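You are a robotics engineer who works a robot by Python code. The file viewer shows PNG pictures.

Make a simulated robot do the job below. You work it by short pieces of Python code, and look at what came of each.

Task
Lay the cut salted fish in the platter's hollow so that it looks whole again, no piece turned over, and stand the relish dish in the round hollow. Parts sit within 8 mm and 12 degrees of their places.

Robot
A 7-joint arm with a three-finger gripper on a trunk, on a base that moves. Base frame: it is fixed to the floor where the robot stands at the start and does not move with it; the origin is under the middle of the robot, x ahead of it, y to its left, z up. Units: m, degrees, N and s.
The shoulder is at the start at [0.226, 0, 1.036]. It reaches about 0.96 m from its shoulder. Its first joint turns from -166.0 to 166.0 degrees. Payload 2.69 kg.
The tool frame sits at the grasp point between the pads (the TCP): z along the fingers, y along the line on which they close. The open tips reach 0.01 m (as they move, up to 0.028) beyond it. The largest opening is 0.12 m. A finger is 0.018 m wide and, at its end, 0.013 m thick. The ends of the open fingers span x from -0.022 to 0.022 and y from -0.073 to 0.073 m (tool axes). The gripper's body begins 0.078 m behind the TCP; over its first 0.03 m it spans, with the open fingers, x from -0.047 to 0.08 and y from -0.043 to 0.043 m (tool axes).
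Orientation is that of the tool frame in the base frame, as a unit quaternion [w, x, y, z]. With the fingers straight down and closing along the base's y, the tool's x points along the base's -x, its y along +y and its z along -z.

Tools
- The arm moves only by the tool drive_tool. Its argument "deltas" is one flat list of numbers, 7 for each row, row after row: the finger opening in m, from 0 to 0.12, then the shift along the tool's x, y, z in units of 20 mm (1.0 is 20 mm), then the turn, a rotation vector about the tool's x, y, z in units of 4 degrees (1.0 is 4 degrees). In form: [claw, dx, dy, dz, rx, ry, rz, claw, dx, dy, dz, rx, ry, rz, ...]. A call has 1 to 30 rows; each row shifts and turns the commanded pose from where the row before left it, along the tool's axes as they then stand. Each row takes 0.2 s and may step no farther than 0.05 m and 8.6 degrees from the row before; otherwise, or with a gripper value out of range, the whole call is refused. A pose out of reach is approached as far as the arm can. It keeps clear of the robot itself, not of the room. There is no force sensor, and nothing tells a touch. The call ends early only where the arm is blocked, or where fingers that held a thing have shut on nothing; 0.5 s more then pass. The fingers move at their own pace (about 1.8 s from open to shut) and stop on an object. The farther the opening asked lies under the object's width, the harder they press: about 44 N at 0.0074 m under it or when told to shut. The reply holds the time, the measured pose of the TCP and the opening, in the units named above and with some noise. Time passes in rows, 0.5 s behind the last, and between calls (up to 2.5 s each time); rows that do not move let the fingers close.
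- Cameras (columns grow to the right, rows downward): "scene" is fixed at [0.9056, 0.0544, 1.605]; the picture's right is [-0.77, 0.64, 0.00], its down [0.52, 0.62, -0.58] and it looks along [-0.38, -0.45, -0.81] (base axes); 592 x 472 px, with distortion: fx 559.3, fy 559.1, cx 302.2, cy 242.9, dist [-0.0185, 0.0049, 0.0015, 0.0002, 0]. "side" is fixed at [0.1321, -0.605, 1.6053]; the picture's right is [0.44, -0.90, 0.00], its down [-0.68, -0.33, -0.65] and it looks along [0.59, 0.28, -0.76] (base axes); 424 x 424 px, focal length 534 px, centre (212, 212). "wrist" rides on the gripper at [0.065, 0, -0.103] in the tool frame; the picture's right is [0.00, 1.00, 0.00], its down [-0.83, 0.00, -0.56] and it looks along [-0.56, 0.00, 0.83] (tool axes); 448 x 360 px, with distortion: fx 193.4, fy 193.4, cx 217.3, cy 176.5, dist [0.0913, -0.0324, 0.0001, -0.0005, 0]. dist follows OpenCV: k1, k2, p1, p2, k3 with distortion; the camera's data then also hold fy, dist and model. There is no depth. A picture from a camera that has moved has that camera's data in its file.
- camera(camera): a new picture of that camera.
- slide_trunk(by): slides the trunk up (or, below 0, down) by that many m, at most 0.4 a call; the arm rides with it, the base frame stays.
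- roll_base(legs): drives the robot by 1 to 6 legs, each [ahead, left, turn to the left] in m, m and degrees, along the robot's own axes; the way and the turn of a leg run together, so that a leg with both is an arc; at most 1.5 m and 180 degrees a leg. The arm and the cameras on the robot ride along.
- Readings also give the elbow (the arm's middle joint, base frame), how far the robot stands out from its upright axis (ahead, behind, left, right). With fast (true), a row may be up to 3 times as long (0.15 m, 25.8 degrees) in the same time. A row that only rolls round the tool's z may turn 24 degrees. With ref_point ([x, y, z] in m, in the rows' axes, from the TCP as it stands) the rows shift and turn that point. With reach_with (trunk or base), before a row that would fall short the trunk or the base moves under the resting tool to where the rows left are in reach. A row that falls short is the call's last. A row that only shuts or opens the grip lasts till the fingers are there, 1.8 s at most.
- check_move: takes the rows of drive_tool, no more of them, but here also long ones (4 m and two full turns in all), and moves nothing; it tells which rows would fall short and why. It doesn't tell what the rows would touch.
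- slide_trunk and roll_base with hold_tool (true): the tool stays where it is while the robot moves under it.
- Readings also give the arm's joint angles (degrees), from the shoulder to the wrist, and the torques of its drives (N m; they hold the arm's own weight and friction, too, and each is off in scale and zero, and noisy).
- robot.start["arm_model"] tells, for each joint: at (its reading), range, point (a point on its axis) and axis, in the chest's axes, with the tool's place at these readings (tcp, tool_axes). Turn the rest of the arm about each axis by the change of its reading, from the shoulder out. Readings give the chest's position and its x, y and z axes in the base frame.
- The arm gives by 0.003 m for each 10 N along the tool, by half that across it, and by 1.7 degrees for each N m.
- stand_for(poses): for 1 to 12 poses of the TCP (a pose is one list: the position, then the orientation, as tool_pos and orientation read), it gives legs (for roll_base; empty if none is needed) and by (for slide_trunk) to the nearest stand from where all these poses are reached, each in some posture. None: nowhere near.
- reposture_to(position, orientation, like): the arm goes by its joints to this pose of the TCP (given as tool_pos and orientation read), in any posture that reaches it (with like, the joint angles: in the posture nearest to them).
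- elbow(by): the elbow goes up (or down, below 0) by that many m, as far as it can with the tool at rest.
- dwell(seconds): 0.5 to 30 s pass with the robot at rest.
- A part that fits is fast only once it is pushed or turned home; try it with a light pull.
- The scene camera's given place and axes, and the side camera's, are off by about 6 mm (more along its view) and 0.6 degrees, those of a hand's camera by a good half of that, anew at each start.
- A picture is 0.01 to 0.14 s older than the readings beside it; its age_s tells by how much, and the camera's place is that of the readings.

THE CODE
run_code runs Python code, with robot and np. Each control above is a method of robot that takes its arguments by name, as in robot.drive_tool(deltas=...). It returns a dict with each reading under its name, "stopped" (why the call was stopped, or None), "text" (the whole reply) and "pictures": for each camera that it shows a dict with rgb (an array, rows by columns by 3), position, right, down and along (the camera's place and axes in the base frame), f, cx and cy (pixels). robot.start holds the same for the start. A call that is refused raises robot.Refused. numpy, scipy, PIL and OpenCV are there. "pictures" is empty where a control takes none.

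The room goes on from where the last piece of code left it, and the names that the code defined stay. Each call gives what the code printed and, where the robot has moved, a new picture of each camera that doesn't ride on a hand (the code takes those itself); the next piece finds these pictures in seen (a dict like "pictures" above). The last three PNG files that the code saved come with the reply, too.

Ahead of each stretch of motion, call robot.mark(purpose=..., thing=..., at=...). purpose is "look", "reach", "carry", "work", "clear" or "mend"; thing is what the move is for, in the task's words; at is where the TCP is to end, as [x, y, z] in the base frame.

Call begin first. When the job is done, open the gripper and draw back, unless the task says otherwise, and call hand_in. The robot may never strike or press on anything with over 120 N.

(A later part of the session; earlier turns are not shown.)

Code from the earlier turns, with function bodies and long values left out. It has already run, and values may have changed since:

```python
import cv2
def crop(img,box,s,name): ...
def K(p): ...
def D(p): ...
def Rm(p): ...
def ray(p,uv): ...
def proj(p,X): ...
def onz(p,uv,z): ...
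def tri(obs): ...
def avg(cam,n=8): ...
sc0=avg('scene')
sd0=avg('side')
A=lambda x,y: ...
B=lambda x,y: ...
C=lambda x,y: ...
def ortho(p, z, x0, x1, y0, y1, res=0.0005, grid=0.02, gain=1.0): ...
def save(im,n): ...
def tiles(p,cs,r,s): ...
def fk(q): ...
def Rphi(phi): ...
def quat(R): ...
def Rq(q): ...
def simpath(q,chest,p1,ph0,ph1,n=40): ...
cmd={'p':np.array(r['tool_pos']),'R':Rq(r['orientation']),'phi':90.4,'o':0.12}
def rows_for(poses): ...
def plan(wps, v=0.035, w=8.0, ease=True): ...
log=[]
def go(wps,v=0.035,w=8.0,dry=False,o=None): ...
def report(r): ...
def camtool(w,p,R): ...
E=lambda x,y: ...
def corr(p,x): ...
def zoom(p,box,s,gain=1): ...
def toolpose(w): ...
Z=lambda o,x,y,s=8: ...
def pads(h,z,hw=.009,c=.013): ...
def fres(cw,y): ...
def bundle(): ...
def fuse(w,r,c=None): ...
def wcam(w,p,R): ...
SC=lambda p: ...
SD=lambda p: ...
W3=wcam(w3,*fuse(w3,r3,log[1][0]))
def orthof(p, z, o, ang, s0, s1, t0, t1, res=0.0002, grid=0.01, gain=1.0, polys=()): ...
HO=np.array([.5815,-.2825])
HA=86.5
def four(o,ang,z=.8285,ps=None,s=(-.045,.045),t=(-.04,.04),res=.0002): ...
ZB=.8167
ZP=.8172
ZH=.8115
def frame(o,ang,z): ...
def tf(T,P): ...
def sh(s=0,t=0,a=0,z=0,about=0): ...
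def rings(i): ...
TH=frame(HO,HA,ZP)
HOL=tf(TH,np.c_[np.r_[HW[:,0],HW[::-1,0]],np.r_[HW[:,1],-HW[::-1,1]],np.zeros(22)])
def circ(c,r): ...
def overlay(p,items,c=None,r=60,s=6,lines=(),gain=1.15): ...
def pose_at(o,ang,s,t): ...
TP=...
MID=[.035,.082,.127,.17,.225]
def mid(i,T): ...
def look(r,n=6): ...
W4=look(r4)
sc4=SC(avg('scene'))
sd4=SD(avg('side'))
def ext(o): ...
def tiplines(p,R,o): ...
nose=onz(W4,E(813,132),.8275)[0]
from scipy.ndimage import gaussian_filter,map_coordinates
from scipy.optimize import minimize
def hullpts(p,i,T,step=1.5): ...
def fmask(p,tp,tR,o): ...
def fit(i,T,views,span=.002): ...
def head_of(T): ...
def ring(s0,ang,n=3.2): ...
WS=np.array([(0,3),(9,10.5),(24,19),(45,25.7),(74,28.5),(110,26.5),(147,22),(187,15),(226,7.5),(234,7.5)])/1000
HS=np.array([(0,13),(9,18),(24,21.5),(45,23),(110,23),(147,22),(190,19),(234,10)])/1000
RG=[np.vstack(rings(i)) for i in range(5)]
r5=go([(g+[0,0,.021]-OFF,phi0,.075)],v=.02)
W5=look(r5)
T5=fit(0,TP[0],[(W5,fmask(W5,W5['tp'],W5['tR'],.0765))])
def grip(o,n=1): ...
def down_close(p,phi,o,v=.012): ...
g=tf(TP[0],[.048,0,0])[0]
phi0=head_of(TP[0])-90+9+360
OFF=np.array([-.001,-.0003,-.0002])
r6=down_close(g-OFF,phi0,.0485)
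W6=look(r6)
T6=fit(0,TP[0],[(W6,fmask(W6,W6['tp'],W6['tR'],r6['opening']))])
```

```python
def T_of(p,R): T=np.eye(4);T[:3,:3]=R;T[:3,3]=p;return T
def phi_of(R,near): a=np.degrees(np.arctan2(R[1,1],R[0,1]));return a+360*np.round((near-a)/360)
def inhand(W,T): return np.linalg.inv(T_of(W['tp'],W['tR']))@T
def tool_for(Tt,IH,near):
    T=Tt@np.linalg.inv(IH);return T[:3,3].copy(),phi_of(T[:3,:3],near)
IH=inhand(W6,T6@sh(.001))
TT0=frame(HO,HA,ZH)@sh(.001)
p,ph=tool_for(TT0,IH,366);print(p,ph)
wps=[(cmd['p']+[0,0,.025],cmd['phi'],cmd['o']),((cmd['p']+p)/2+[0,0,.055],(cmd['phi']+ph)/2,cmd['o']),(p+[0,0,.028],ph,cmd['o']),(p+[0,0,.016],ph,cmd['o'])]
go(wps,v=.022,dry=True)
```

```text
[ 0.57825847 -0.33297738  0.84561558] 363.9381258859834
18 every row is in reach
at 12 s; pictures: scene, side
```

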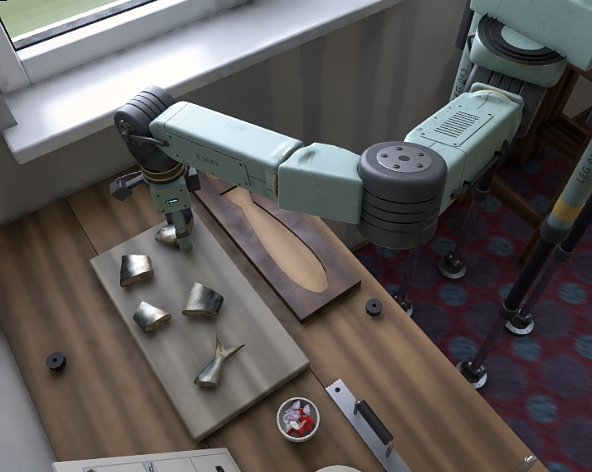

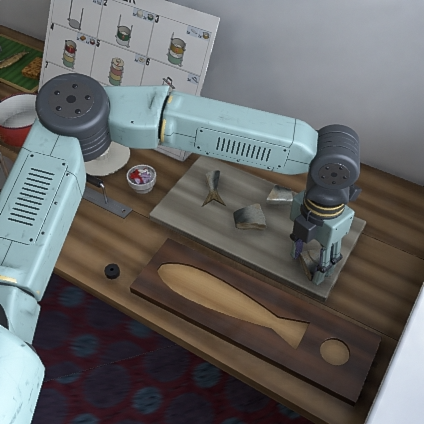

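```python
robot.mark(purpose='carry',thing='head piece of the salted fish',at=p.round(4).tolist())
r7=go(wps,v=.022)
W7=look(r7);print(W7['tp']-cmd['p']);sc7=SC(avg('scene'));sd7=SD(avg('side'))
T7=T_of(W7['tp'],W7['tR'])@IH
tl=tiplines(W7['tp'],W7['tR'],r7['opening'])
save(overlay(W7,[(0,T7)],mid(0,T7),120,5,lines=[HOL]),'a.png')
save(np.hstack([overlay(q,[(0,T7)],mid(0,T7),50,8,lines=[HOL]+tl) for q in (sc7,sd7)]),'b.png')
```

```text
t 16.3 stop None pos [0.5756, -0.3335, 0.8628] err mm [-2.7 -0.5  1.2] rot [0.24 0.09 0.03] open 0.0512 
 q [-56.2, 111.0, 88.5, 131.4, 73.0, 77.6, -167.1] tq [-0.42, 13.37, -7.81, -2.82, -0.06, 0.04, 0.15] elbow [0.4431, -0.007, 1.1652] chest [0.1279, -0.2686, 1.0365]
[-0.00155635 -0.00082835  0.00110904]
at 16 s; pictures: scene, side, a.png, b.png
```

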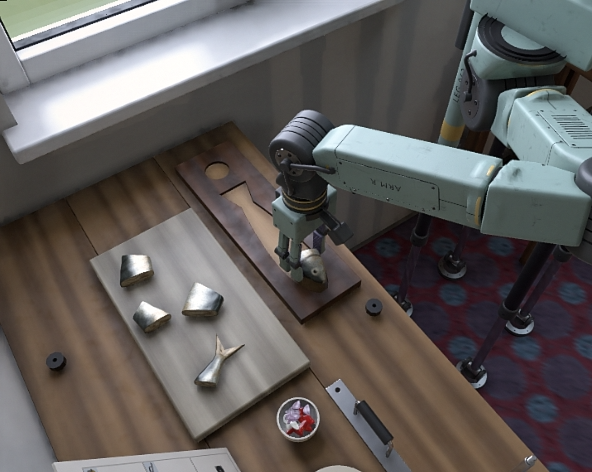

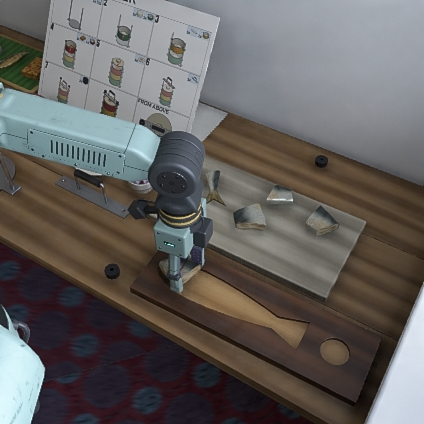

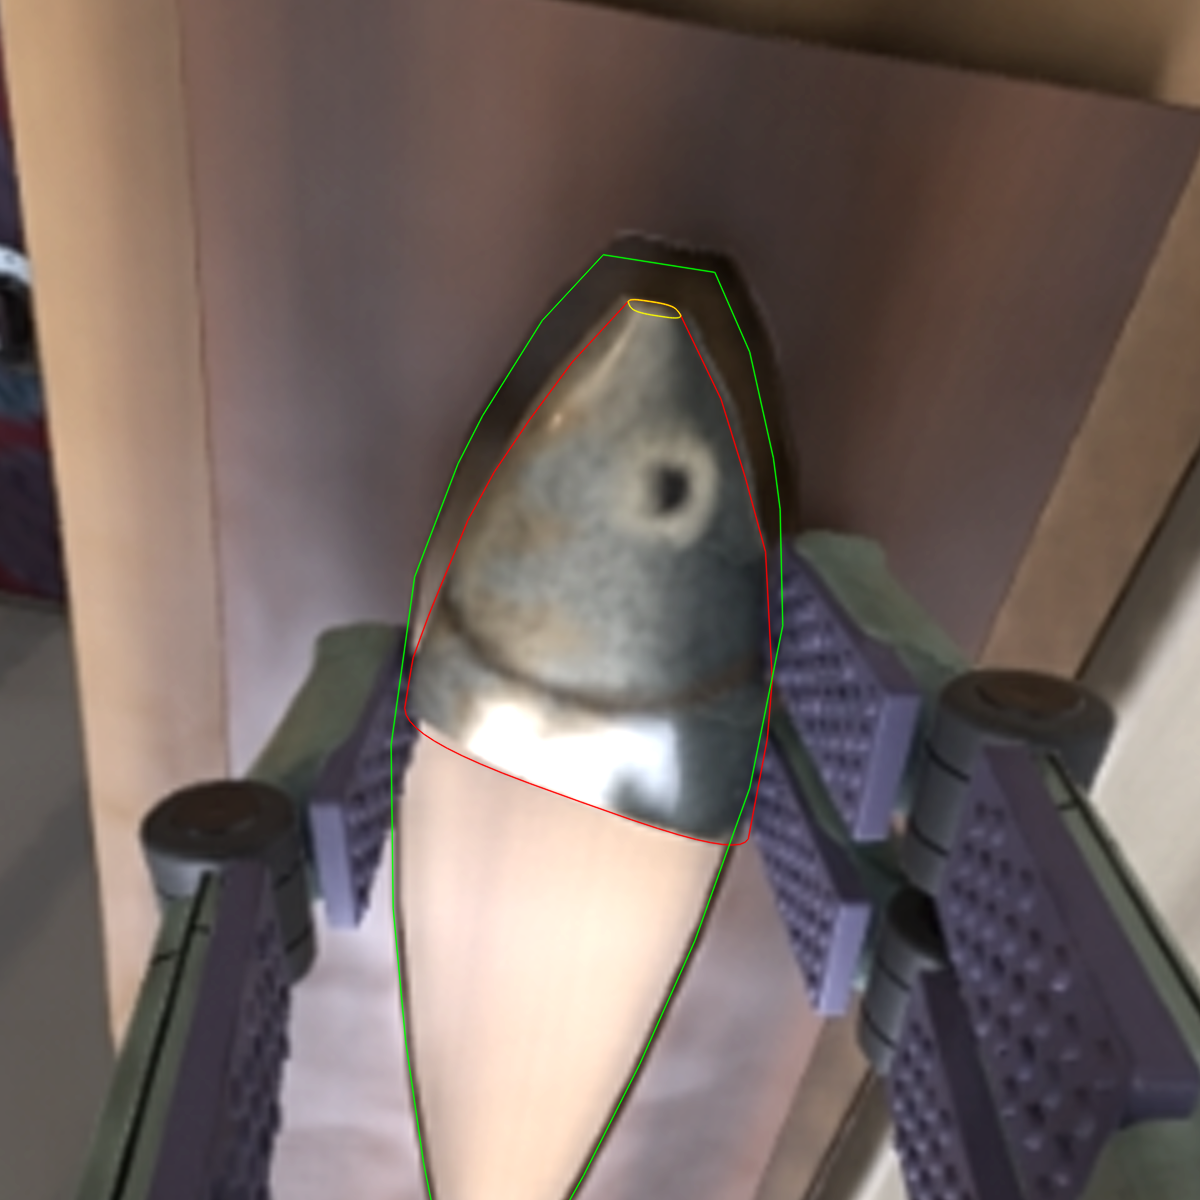

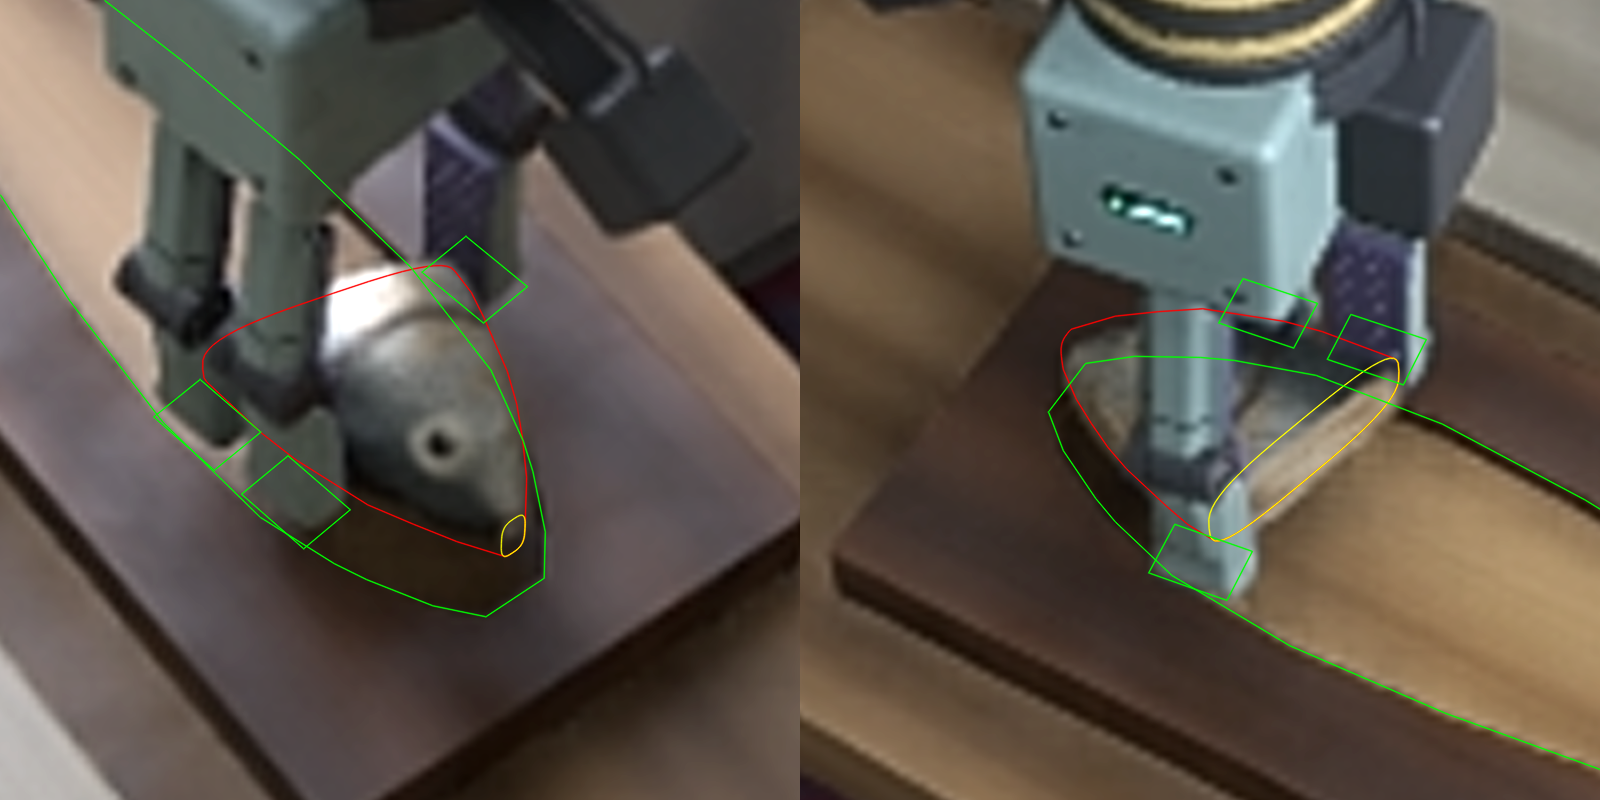

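```python
save(np.hstack([orthof(q,ZP,HO,HA,-.035,.115,-.07,.07,.00025*.6,gain=g_) for q,g_ in [(W7,1.7),(SD(sd0),1.7)]]),'a.png')
```

```text
at 16 s; pictures: a.png
```

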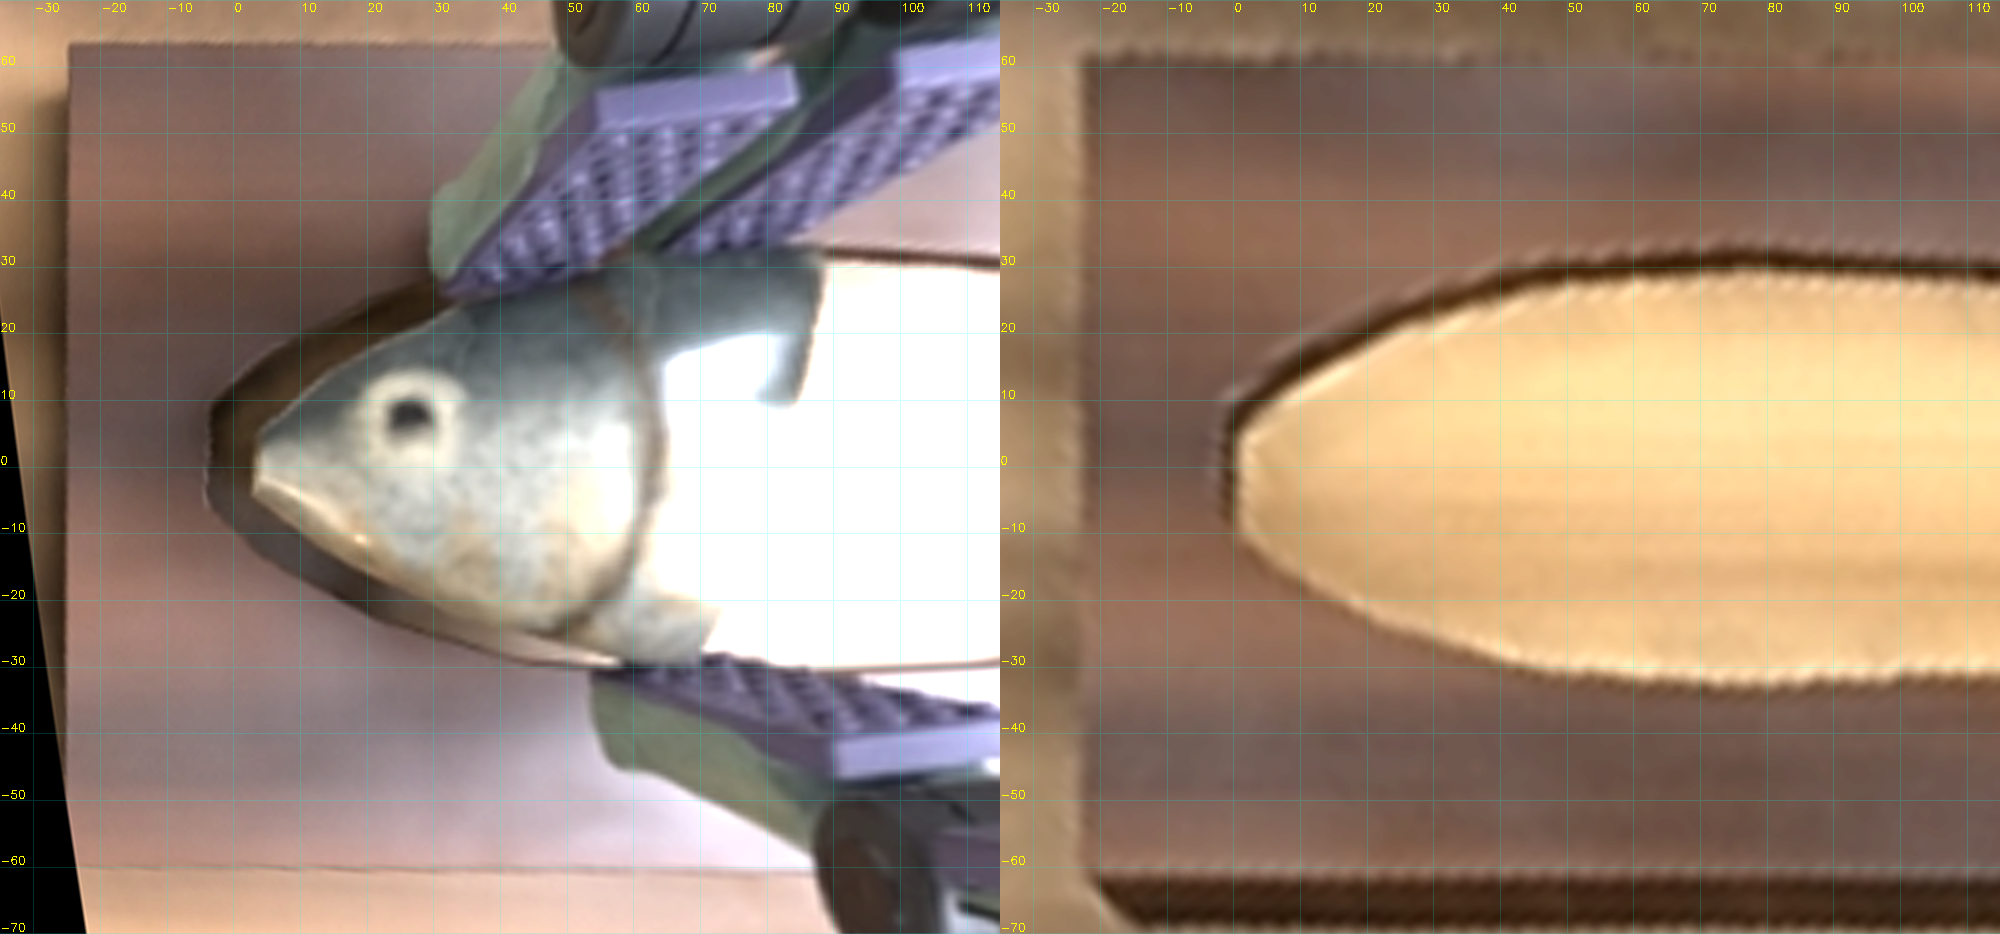

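```python
def shiftW(W,ds,dt,dz=0):
    d=TH[:3,:3]@np.array([ds,dt,dz])/1000;q=dict(W);q['position']=W['position']+d;q['tp']=W['tp']+d;return q
W7c=shiftW(W7,2.0,-1.4,-.8)
OFFP=W7c['tp']-cmd['p'];print(OFFP)
r8=go([(p+[0,0,.008]-OFFP,ph-.3,cmd['o']),(p+[0,0,.0007]-OFFP,ph-.3,cmd['o'])],v=.006)
W8=look(r8);print(W8['tp']-cmd['p'])
T8=T_of(W8['tp'],W8['tR'])@IH
save(overlay(W8,[(0,T8)],mid(0,T8),120,4),'a.png')
save(orthof(W8,ZP,HO,HA,-.035,.115,-.07,.07,.00015,gain=1.5),'b.png')
```

```text
[-0.00307583 -0.00273915  0.00030904]
t 17.4 stop None pos [0.5808, -0.3307, 0.8459] err mm [-0.5 -0.5 -0.1] rot [0.32 0.17 0.33] open 0.0512 
 q [-55.9, 110.0, 91.1, 131.2, 75.3, 76.4, -166.8] tq [-0.68, 13.26, -7.59, -2.28, 0.11, -0.14, 0.05] elbow [0.4434, -0.0049, 1.1609] chest [0.1279, -0.2686, 1.0366]
[-1.03154273e-03 -6.38810036e-05 -7.05227635e-05]
at 17 s; pictures: scene, side, a.png, b.png
```

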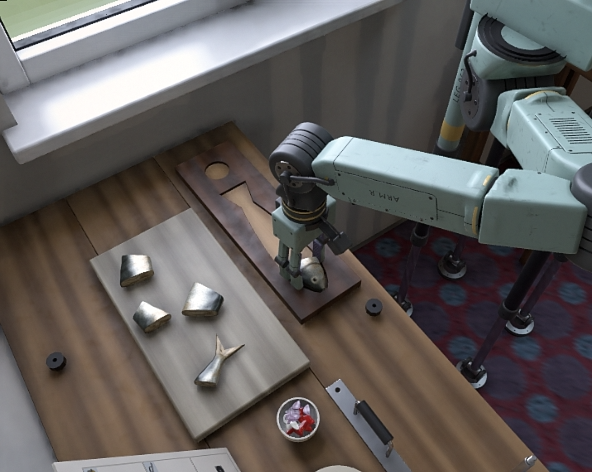

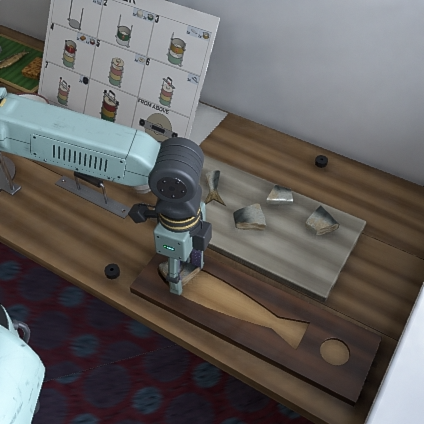

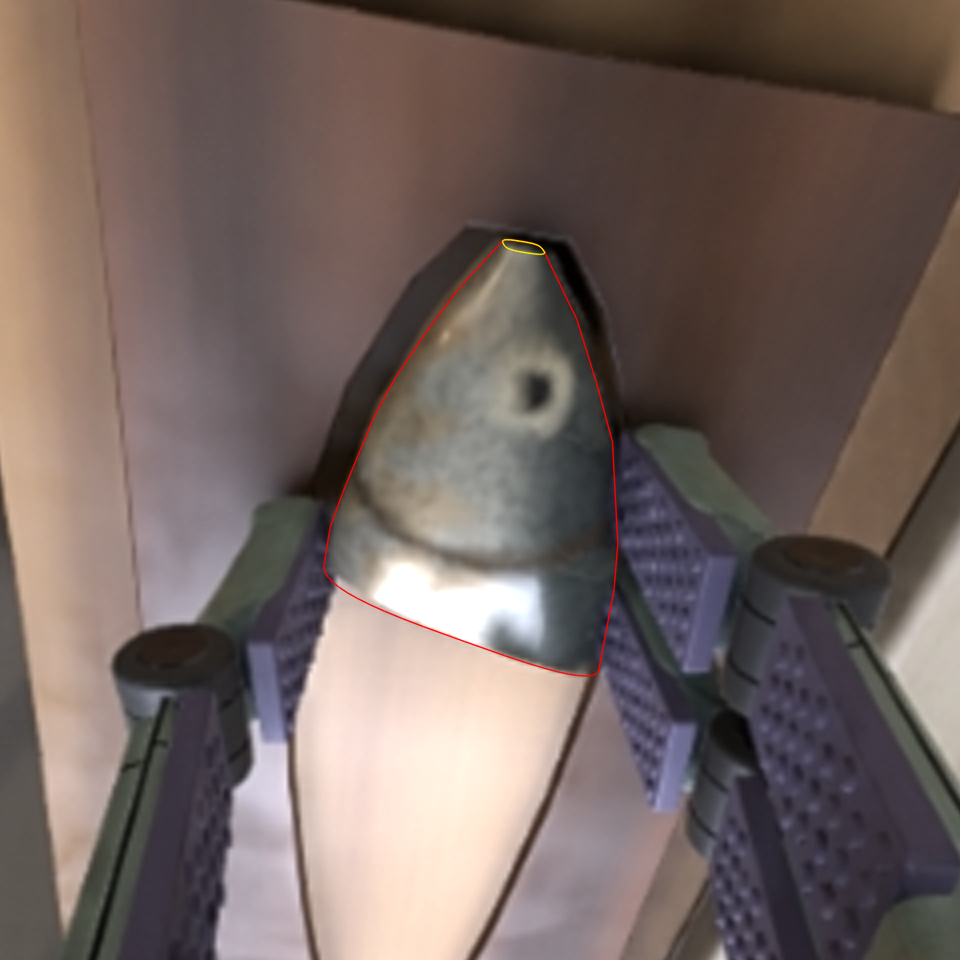

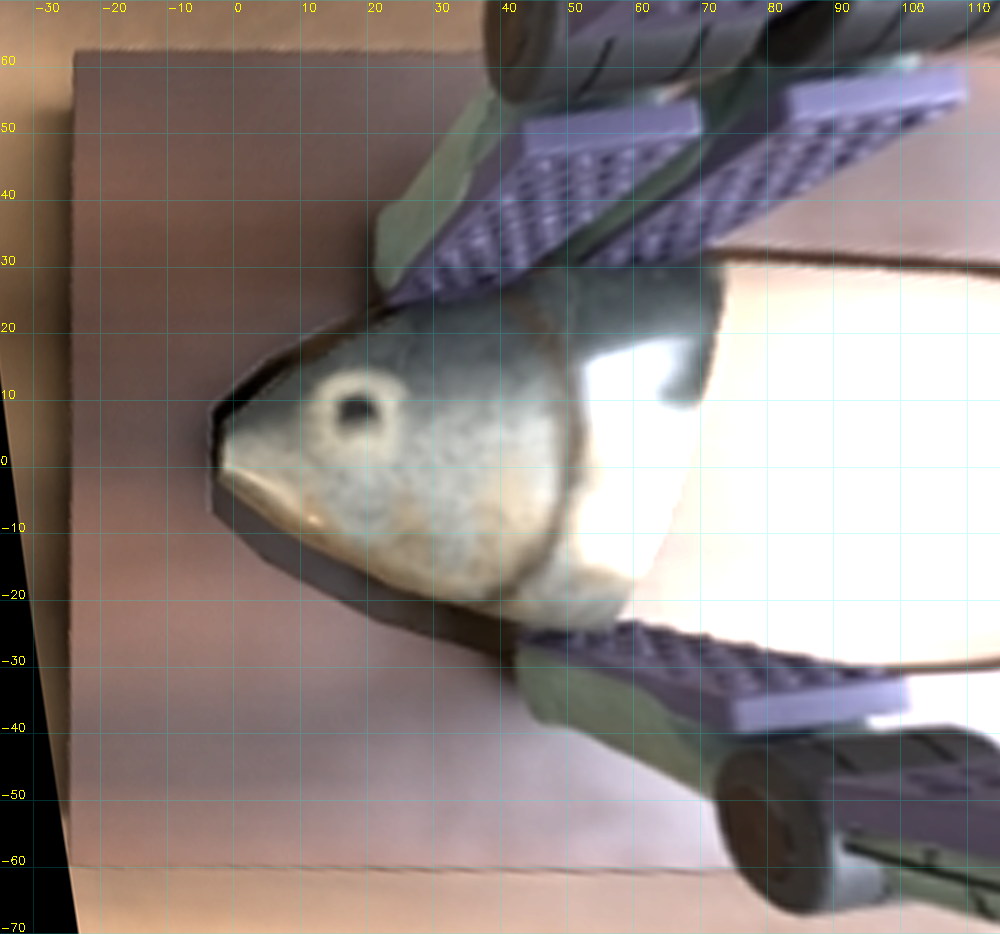

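```python
for i in (1,2,3,4): TP[i]=TP[i]@sh(-.00125)
TP[1]=fit(1,TP[1],[(SC(sc0),None),(SD(sd0),None),(W3,None),(W4,None)],span=.001)
g=tf(TP[1],[.083,0,0])[0];g[2]=ZB+.0068+ext(.055);phi1=head_of(TP[1])+90+360;print(g,phi1)
robot.mark(purpose='clear',thing='head piece of the salted fish',at=(cmd['p']+[0,0,.032]).round(4).tolist())
def open_up(o,dz=.032,v=.016):
    ps,G=plan([(cmd['p']+[0,0,dz],cmd['phi'],o)],v,8)
    rows=[float(o)]+[0.]*6+rows_for([(a,b,o) for a,b,c in ps])
    r=robot.drive_tool(deltas=rows);cmd.update(p=ps[-1][0].copy(),R=ps[-1][1],o=o);log.append((dict(cmd),r));report(r);return r
r9=open_up(.078);W9=look(r9)
robot.mark(purpose='reach',thing='second piece of the salted fish',at=g.round(4).tolist())
r10=go([((cmd['p']+g)/2+[0,0,.024],(cmd['phi']+phi1)/2,.078),(g+[0,0,.024]-OFF,phi1,.078)])
W10=look(r10);print(W10['tp']-cmd['p']);sc10=SC(avg('scene'));sd10=SD(avg('side'))
T10=fit(1,TP[1],[(W10,fmask(W10,W10['tp'],W10['tR'],r10['opening']))],span=.001)
save(overlay(W10,[(1,T10)],mid(1,T10),90,5),'a.png')
save(np.hstack([overlay(q,[(0,TT0)],mid(0,TT0),r_,s_,lines=[HOL]) for q,r_,s_ in ((sc10,30,10),(sd10,30,10),(W9,75,4))]),'b.png')
```

```text
fit 1 [ 0.26  0.39 -2.88] 3.689 3.525
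[ 0.74459748 -0.38362827  0.8505    ] 304.12087533124463
t 19.5 stop None pos [0.5791, -0.33, 0.878] err mm [-2.2  0.2 -0. ] rot [0.24 0.09 0.33] open 0.0783 
 q [-57.1, 112.1, 86.4, 130.1, 70.6, 78.8, -165.2] tq [-0.79, 12.9, -7.48, -2.73, -0.03, 0.07, 0.1] elbow [0.4337, -0.0081, 1.1755] chest [0.128, -0.2686, 1.0365]
t 21.8 stop None pos [0.7437, -0.3837, 0.8739] err mm [-1.9 -0.4 -0.8] rot [ 0.25 -0.04  0.18] open 0.0783 
 q [-35.4, 102.9, 90.9, 95.9, 77.4, 88.0, -94.0] tq [-0.37, 19.59, -9.05, -2.34, 0.06, -0.18, 0.02] elbow [0.5305, -0.0902, 1.1143] chest [0.1279, -0.2685, 1.0362]
[-0.00111463 -0.0004225  -0.00032456]
fit 1 [ 3.54 -0.18 -0.09] 0.982 0.721
at 22 s; pictures: scene, side, a.png, b.png
```

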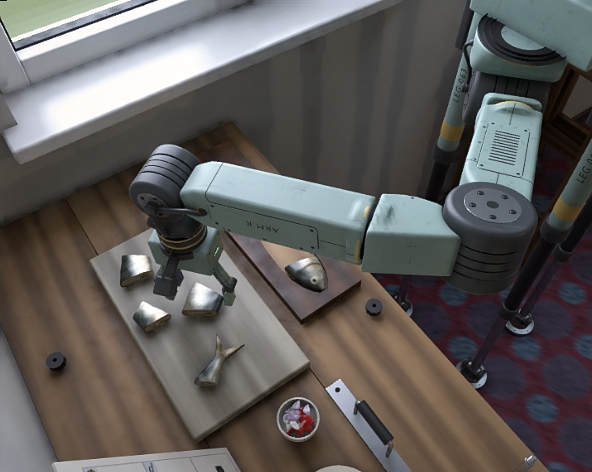

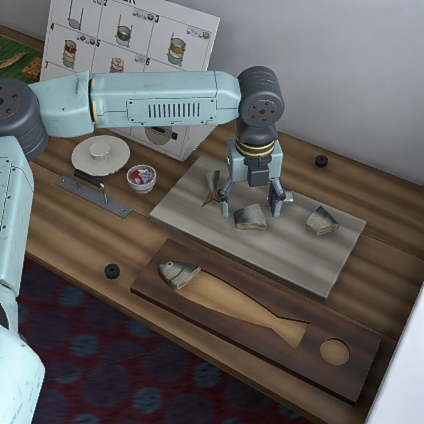

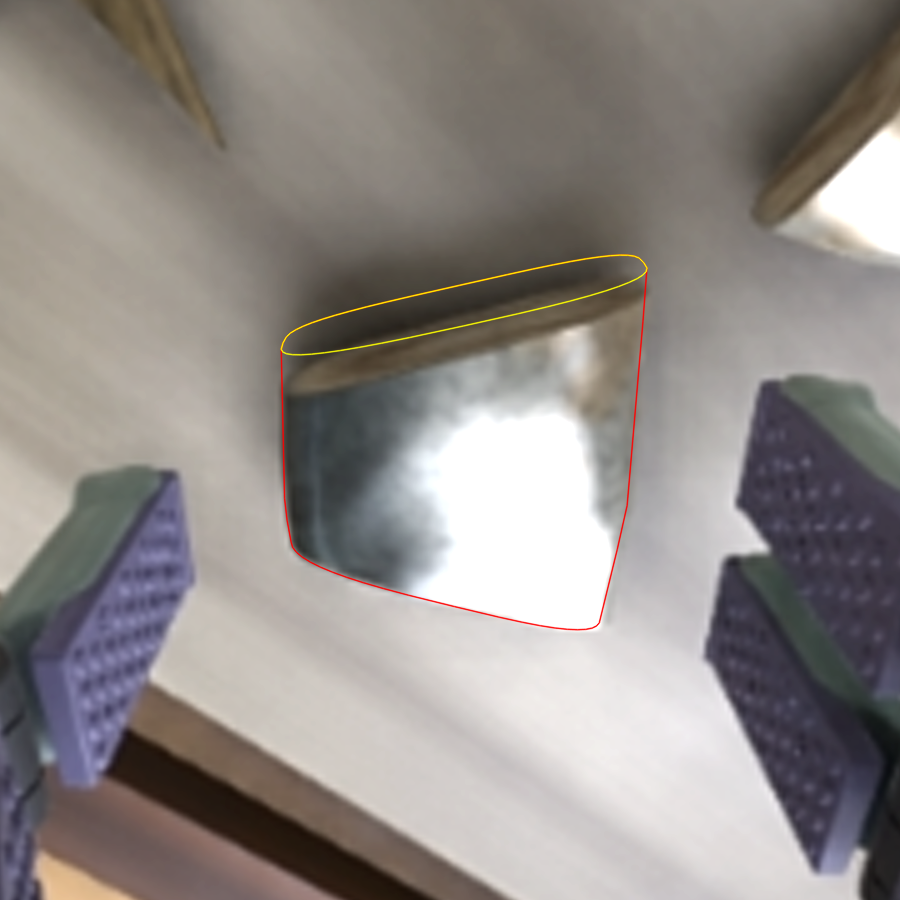

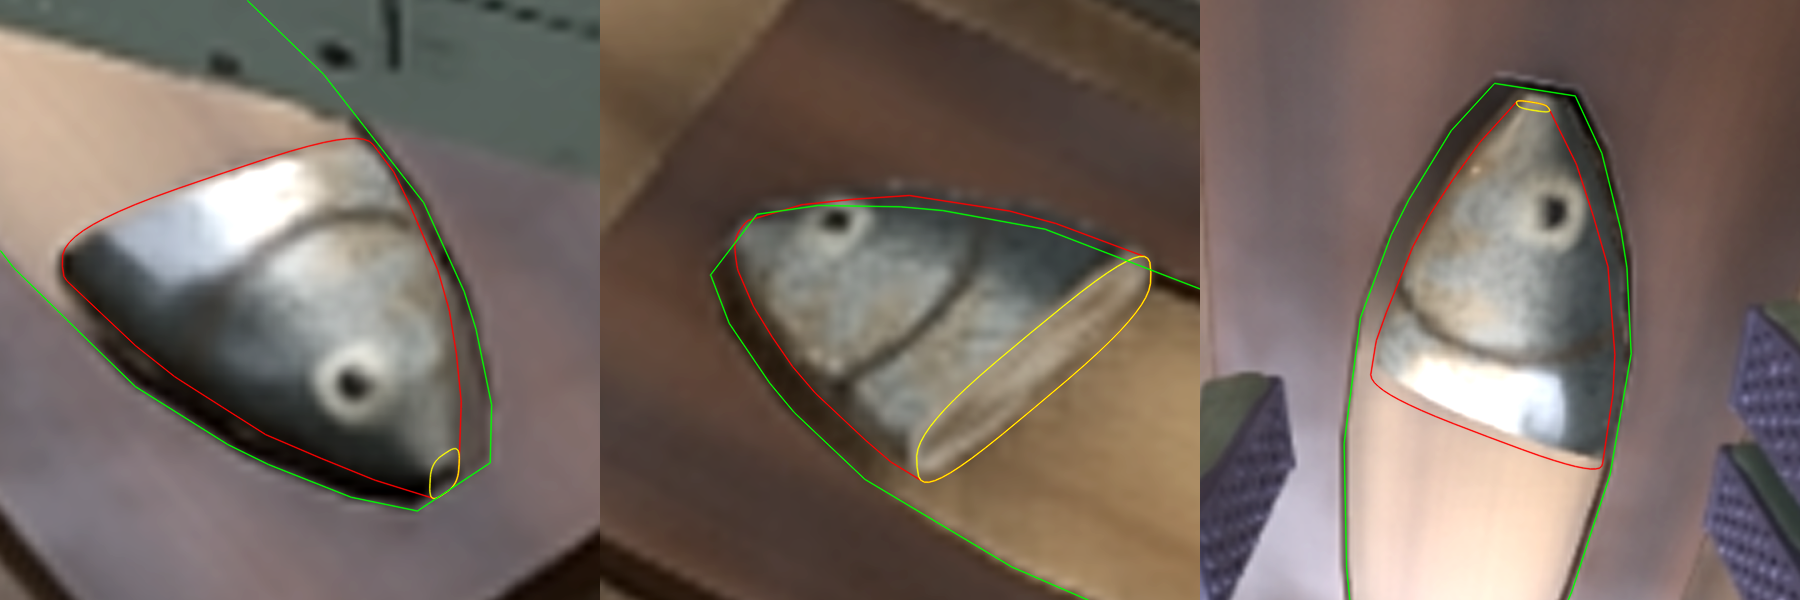

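```python
save(np.vstack([np.hstack([orthof(q,z,TP[1][:2,3],head_of(TP[1]),.04,.125,-.038,.038,.0002,gain=1.1) for q in (SC(sc0),SD(sd0),W4,W10)]) for z in (ZB,ZB+.0105,ZB+.021)]),'a.png')
```

```text
at 22 s; pictures: a.png
```

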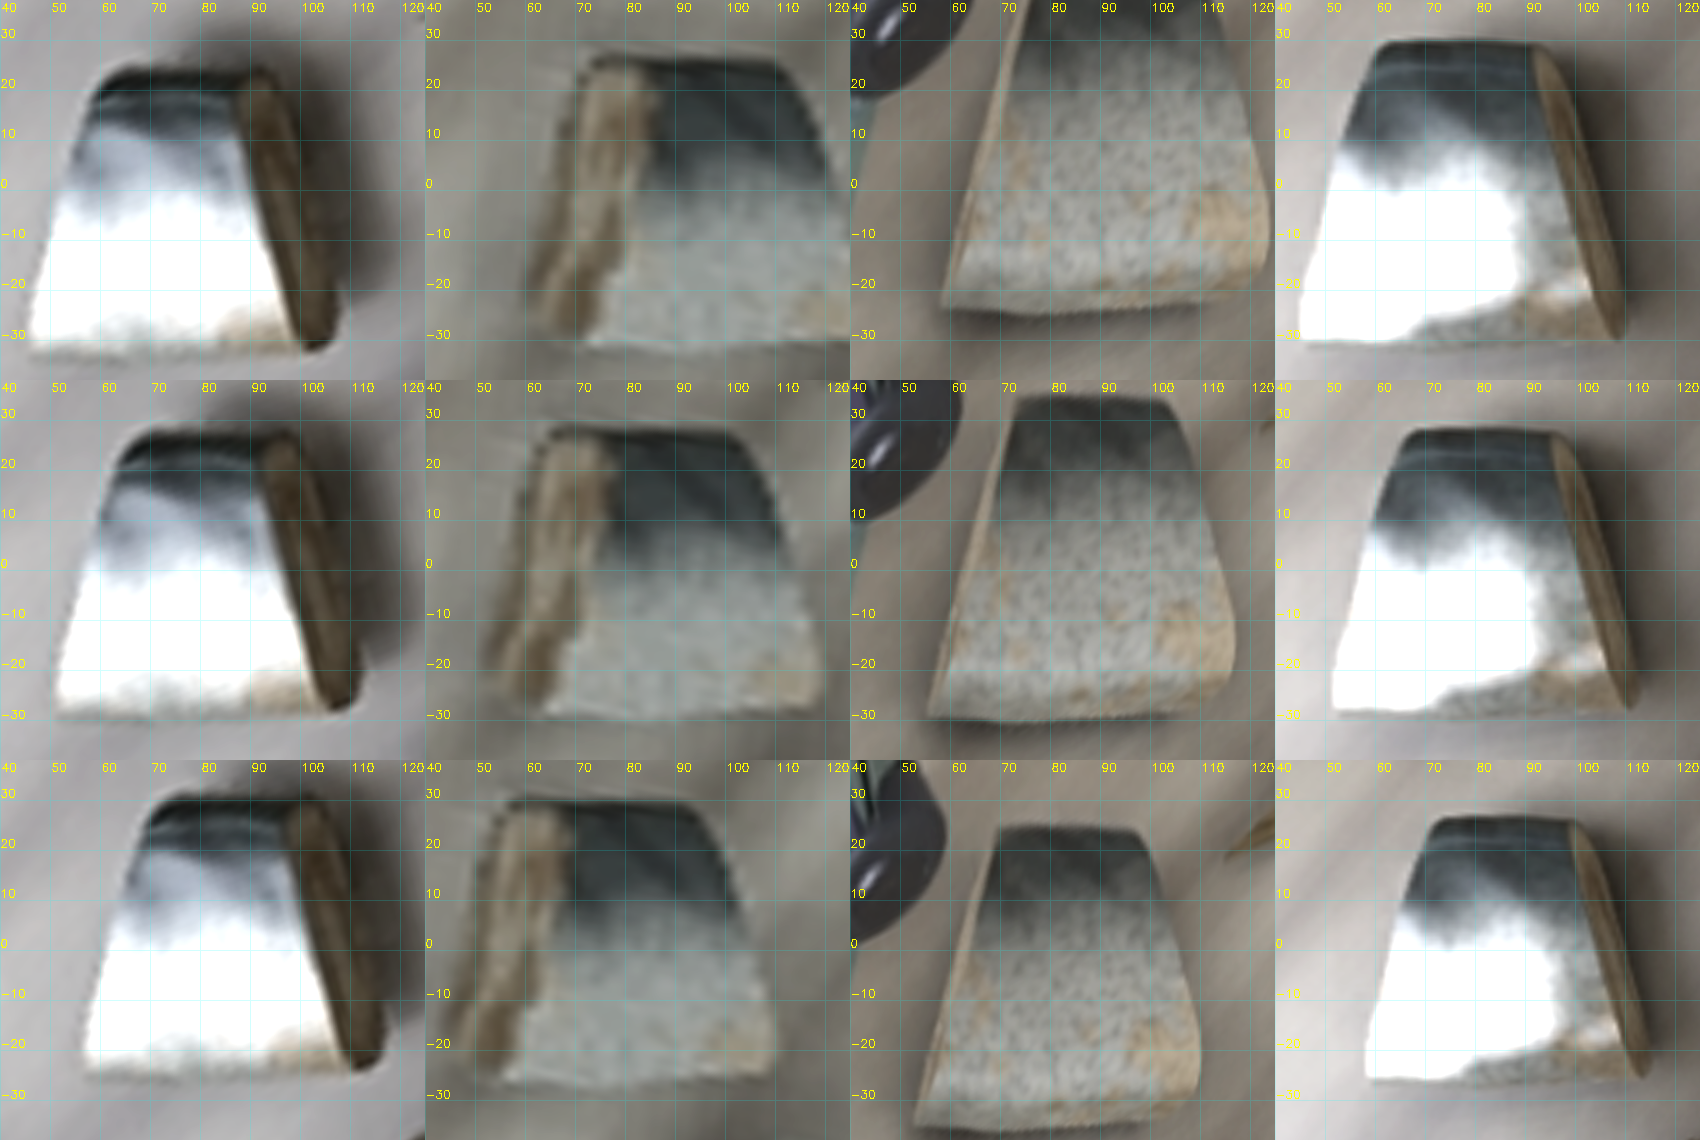

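```python
HS=np.array([(0,12.5),(9,17),(24,20),(45,21),(110,21),(147,20.5),(190,18.5),(234,10)])/1000
PC=[[(0,0),(.0587,14.5)],[(.060,14.5),(.102,-14.5)],[(.1033,-14.5),(.1453,14.5)],[(.1466,14.5),(.1886,-14.5)],[(.1899,-14.5),(.231,0)]]
CUT=[(0,0),(.06,14.5),(.103,-14.5),(.146,14.5),(.189,-14.5),(.231,0)]
WS=np.array([(0,3),(9,10.5),(24,19),(45,25.6),(74,28),(110,26),(147,21.5),(187,14.7),(223,7.5),(234,7.5)])/1000
FIN=np.array([(.229,.007,.005),(.269,.0236,.005),(.248,0,.005),(.269,-.0236,.005),(.229,-.007,.005)])
def rings(i):
    (s0,a0),(s1,a1)=PC[i]
    return [ring(s0+(s1-s0)*u,a0+(a1-a0)*u) for u in np.linspace(0,1,9)]
RG=[np.vstack(rings(i)) for i in range(5)];MID=[.035,.081,.124,.1676,.222]
TP[1]=TP[1]@sh(.002);TP[2]=TP[2]@sh(.0037);TP[3]=TP[3]@sh(.0045);TP[4]=TP[4]@sh(.004)
T0p=TT0@sh(-.001,.0013)
save(np.hstack([overlay(W10,[(1,TP[1])],mid(1,TP[1]),60,10)[::2,::2],overlay(sc10,[(0,T0p)],mid(0,TT0),30,10),overlay(sd10,[(0,T0p)],mid(0,TT0),30,10)]),'a.png')
save(np.vstack([np.hstack([overlay(p_,[(i,TP[i])],mid(i,TP[i]),32,7) for i in range(1,5)]) for p_ in [SC(sc0),SD(sd0)]]),'b.png')
```

```text
at 22 s; pictures: a.png, b.png
```

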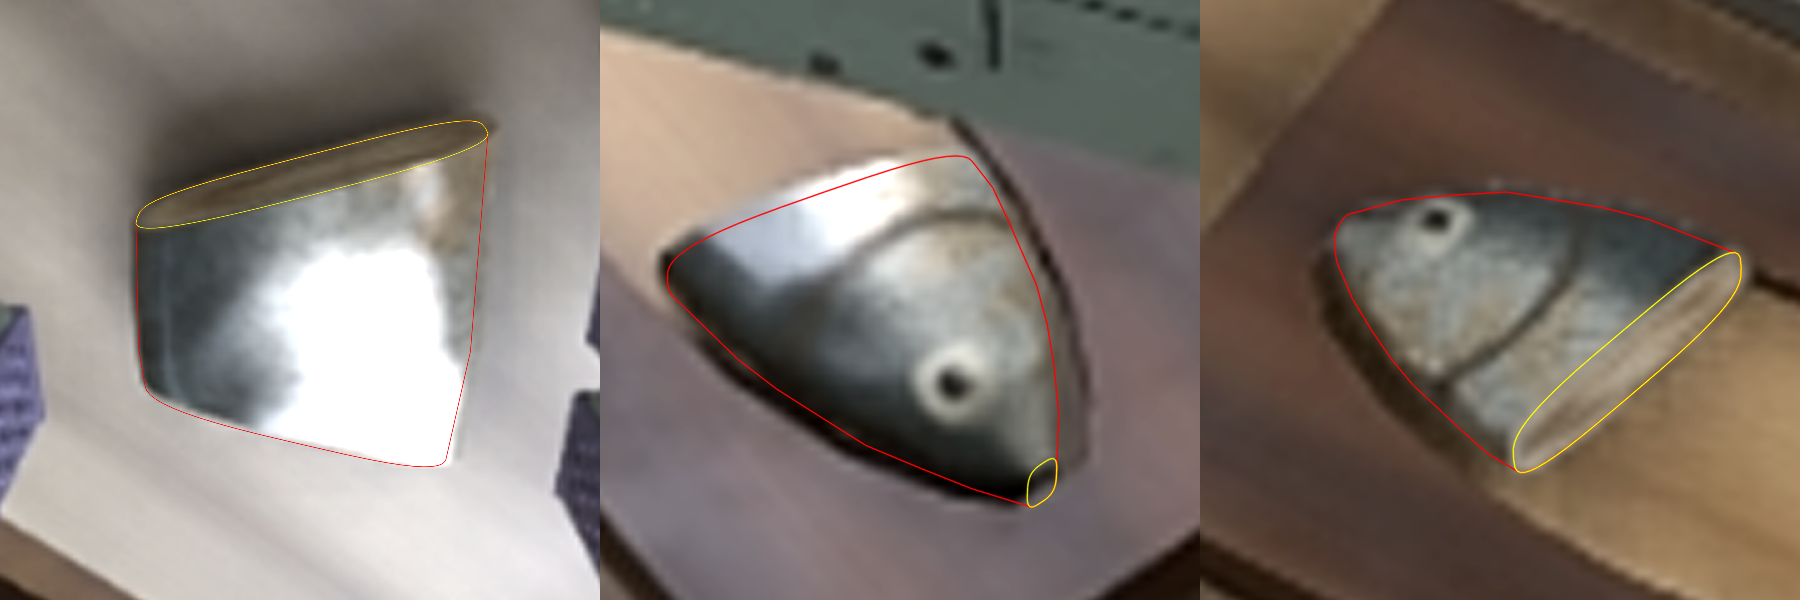

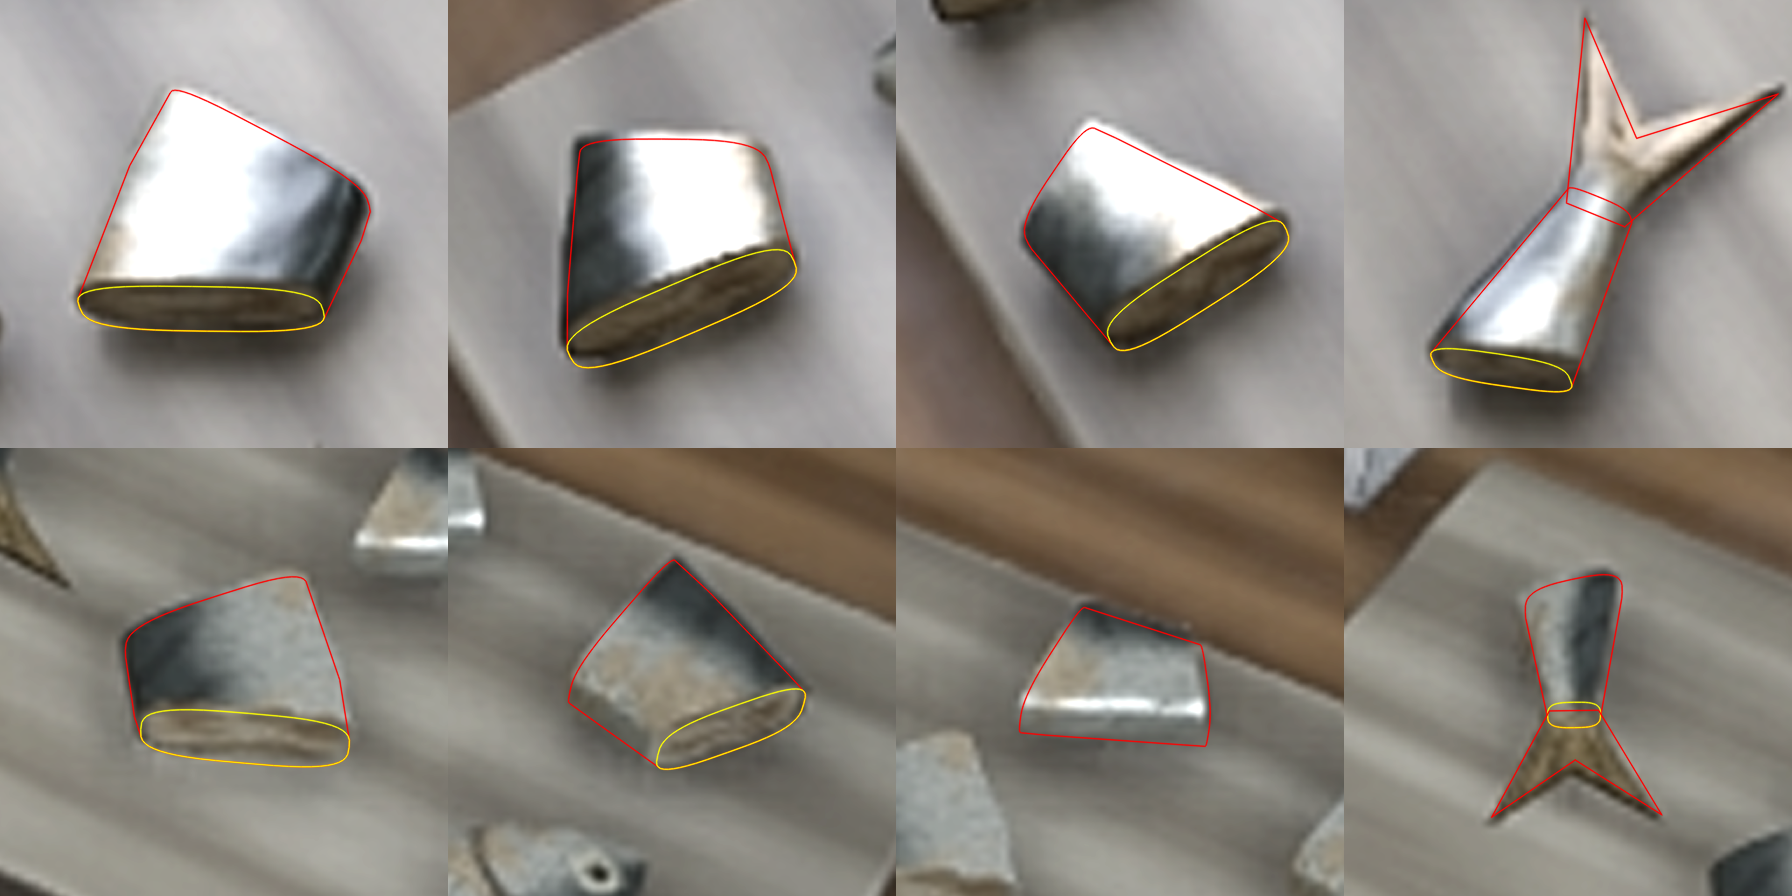

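```python
TP[1]=TP[1]@sh(0,-.0004)
g=tf(TP[1],[.081,0,0])[0];g[2]=ZB+.0068+ext(.055);phi1=head_of(TP[1])+90+360+1.5
r11=down_close(g-OFF,phi1,.0505)
W11=look(r11);print(W11['tp']-cmd['p'])
save(overlay(W11,[(1,TP[1])],mid(1,TP[1]),70,7),'a.png')
```

```text
t 24.2 stop None pos [0.7441, -0.3839, 0.8504] err mm [-1.7 -0.2 -0.3] rot [ 0.07  0.14 -0.09] open 0.0547 
 q [-35.2, 101.3, 92.9, 96.2, 79.0, 86.1, -95.5] tq [-0.59, 19.2, -8.8, -2.01, 0.0, -0.12, 0.09] elbow [0.5328, -0.0909, 1.1015] chest [0.1279, -0.2686, 1.0362]
[-9.66761660e-04 -6.92345331e-04  4.10504467e-05]
at 24 s; pictures: scene, side, a.png
```

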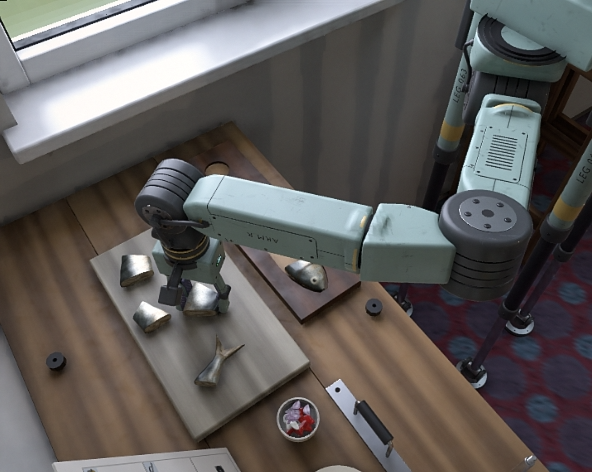

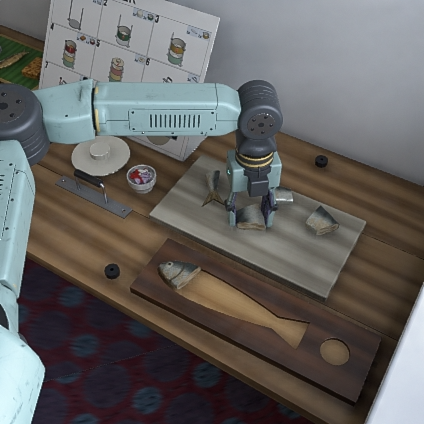

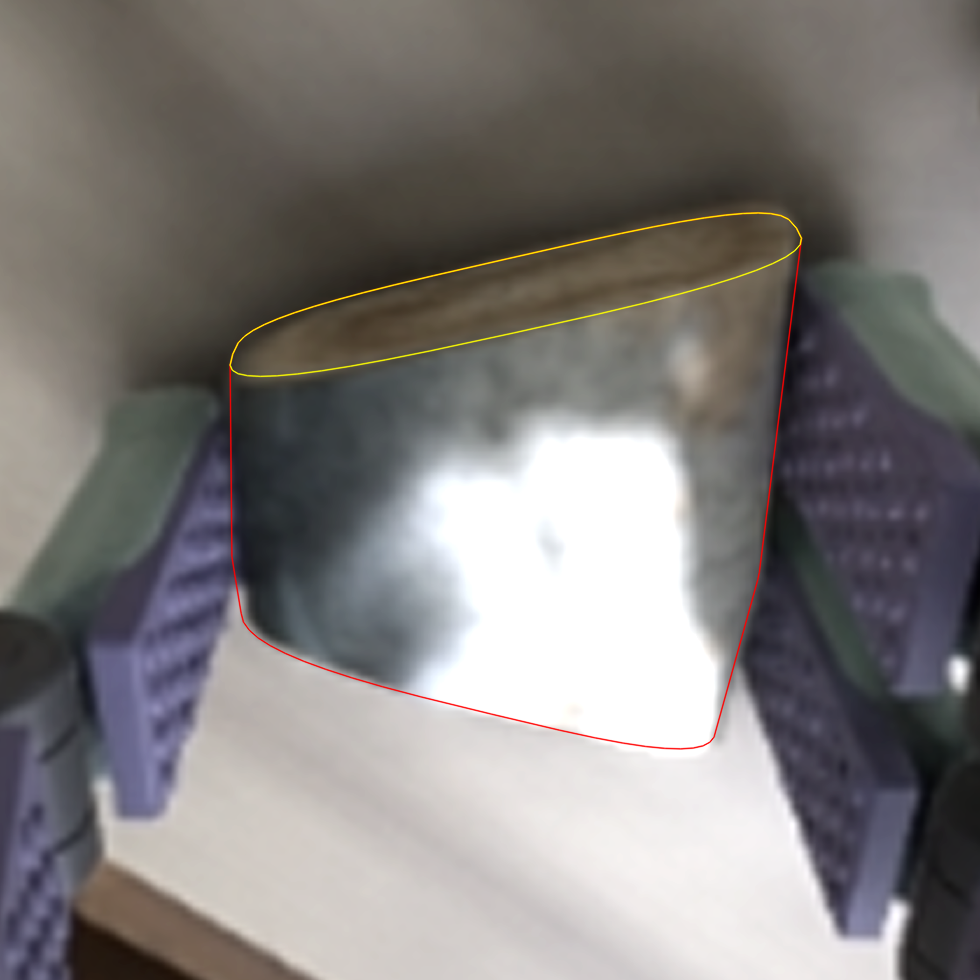

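```python
IH=inhand(W11,TP[1]@sh(0,-.0002,-.5,about=.081))
TT1=frame(HO,HA,ZH)@sh(.001,.0007);SV=TH[:3,0];TV=TH[:3,1];UP=np.array([0,0,1.])
p,ph=tool_for(TT1,IH,177);print(p,ph)
def carry_wps(p,ph,back=.007,h=.018):
    o=cmd['o'];return [(cmd['p']+UP*.028,cmd['phi'],o),((cmd['p']+p)/2+UP*.055,(cmd['phi']+ph)/2,o),(p+UP*.036+SV*back*1.3,ph,o),(p+UP*h+SV*back,ph,o)]
def safe_go(wps,v=.022,w=8):
    ps,G=plan(wps,v,w);t=robot.check_move(deltas=rows_for(ps))['text']
    assert 'every row is in reach' in t,t
    return go(wps,v,w)
robot.mark(purpose='carry',thing='second piece of the salted fish',at=p.round(4).tolist())
r12=safe_go(carry_wps(p-OFF,ph))
W12=look(r12);print(W12['tp']-cmd['p']);sc12=SC(avg('scene'));sd12=SD(avg('side'))
T12=T_of(W12['tp'],W12['tR'])@IH
save(overlay(W12,[(1,T12),(0,T0p)],mid(1,T12),110,5,lines=[HOL]),'a.png')
save(orthof(W12,ZP,HO,HA,-.035,.2,-.07,.07,.00018,gain=1.3),'b.png')
save(np.hstack([overlay(q,[(1,T12),(0,T0p)],mid(1,T12),50,8,lines=[HOL]) for q in (sc12,sd12)]),'c.png')
```

```text
[ 0.57705954 -0.36418998  0.84554105] 178.50206452796243
t 28.6 stop None pos [0.5759, -0.3721, 0.8635] err mm [-1.7 -1.2 -0.2] rot [ 0.16  0.16 -0.12] open 0.0547 
 q [-47.7, 93.5, 80.7, 129.5, 81.3, 95.1, 9.6] tq [-0.61, 14.26, -8.0, -1.74, -0.03, -0.14, 0.08] elbow [0.495, -0.0253, 1.0643] chest [0.128, -0.2686, 1.0362]
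[-0.0012955  -0.00141996 -0.00015281]
at 29 s; pictures: scene, side, a.png, b.png, c.png
```

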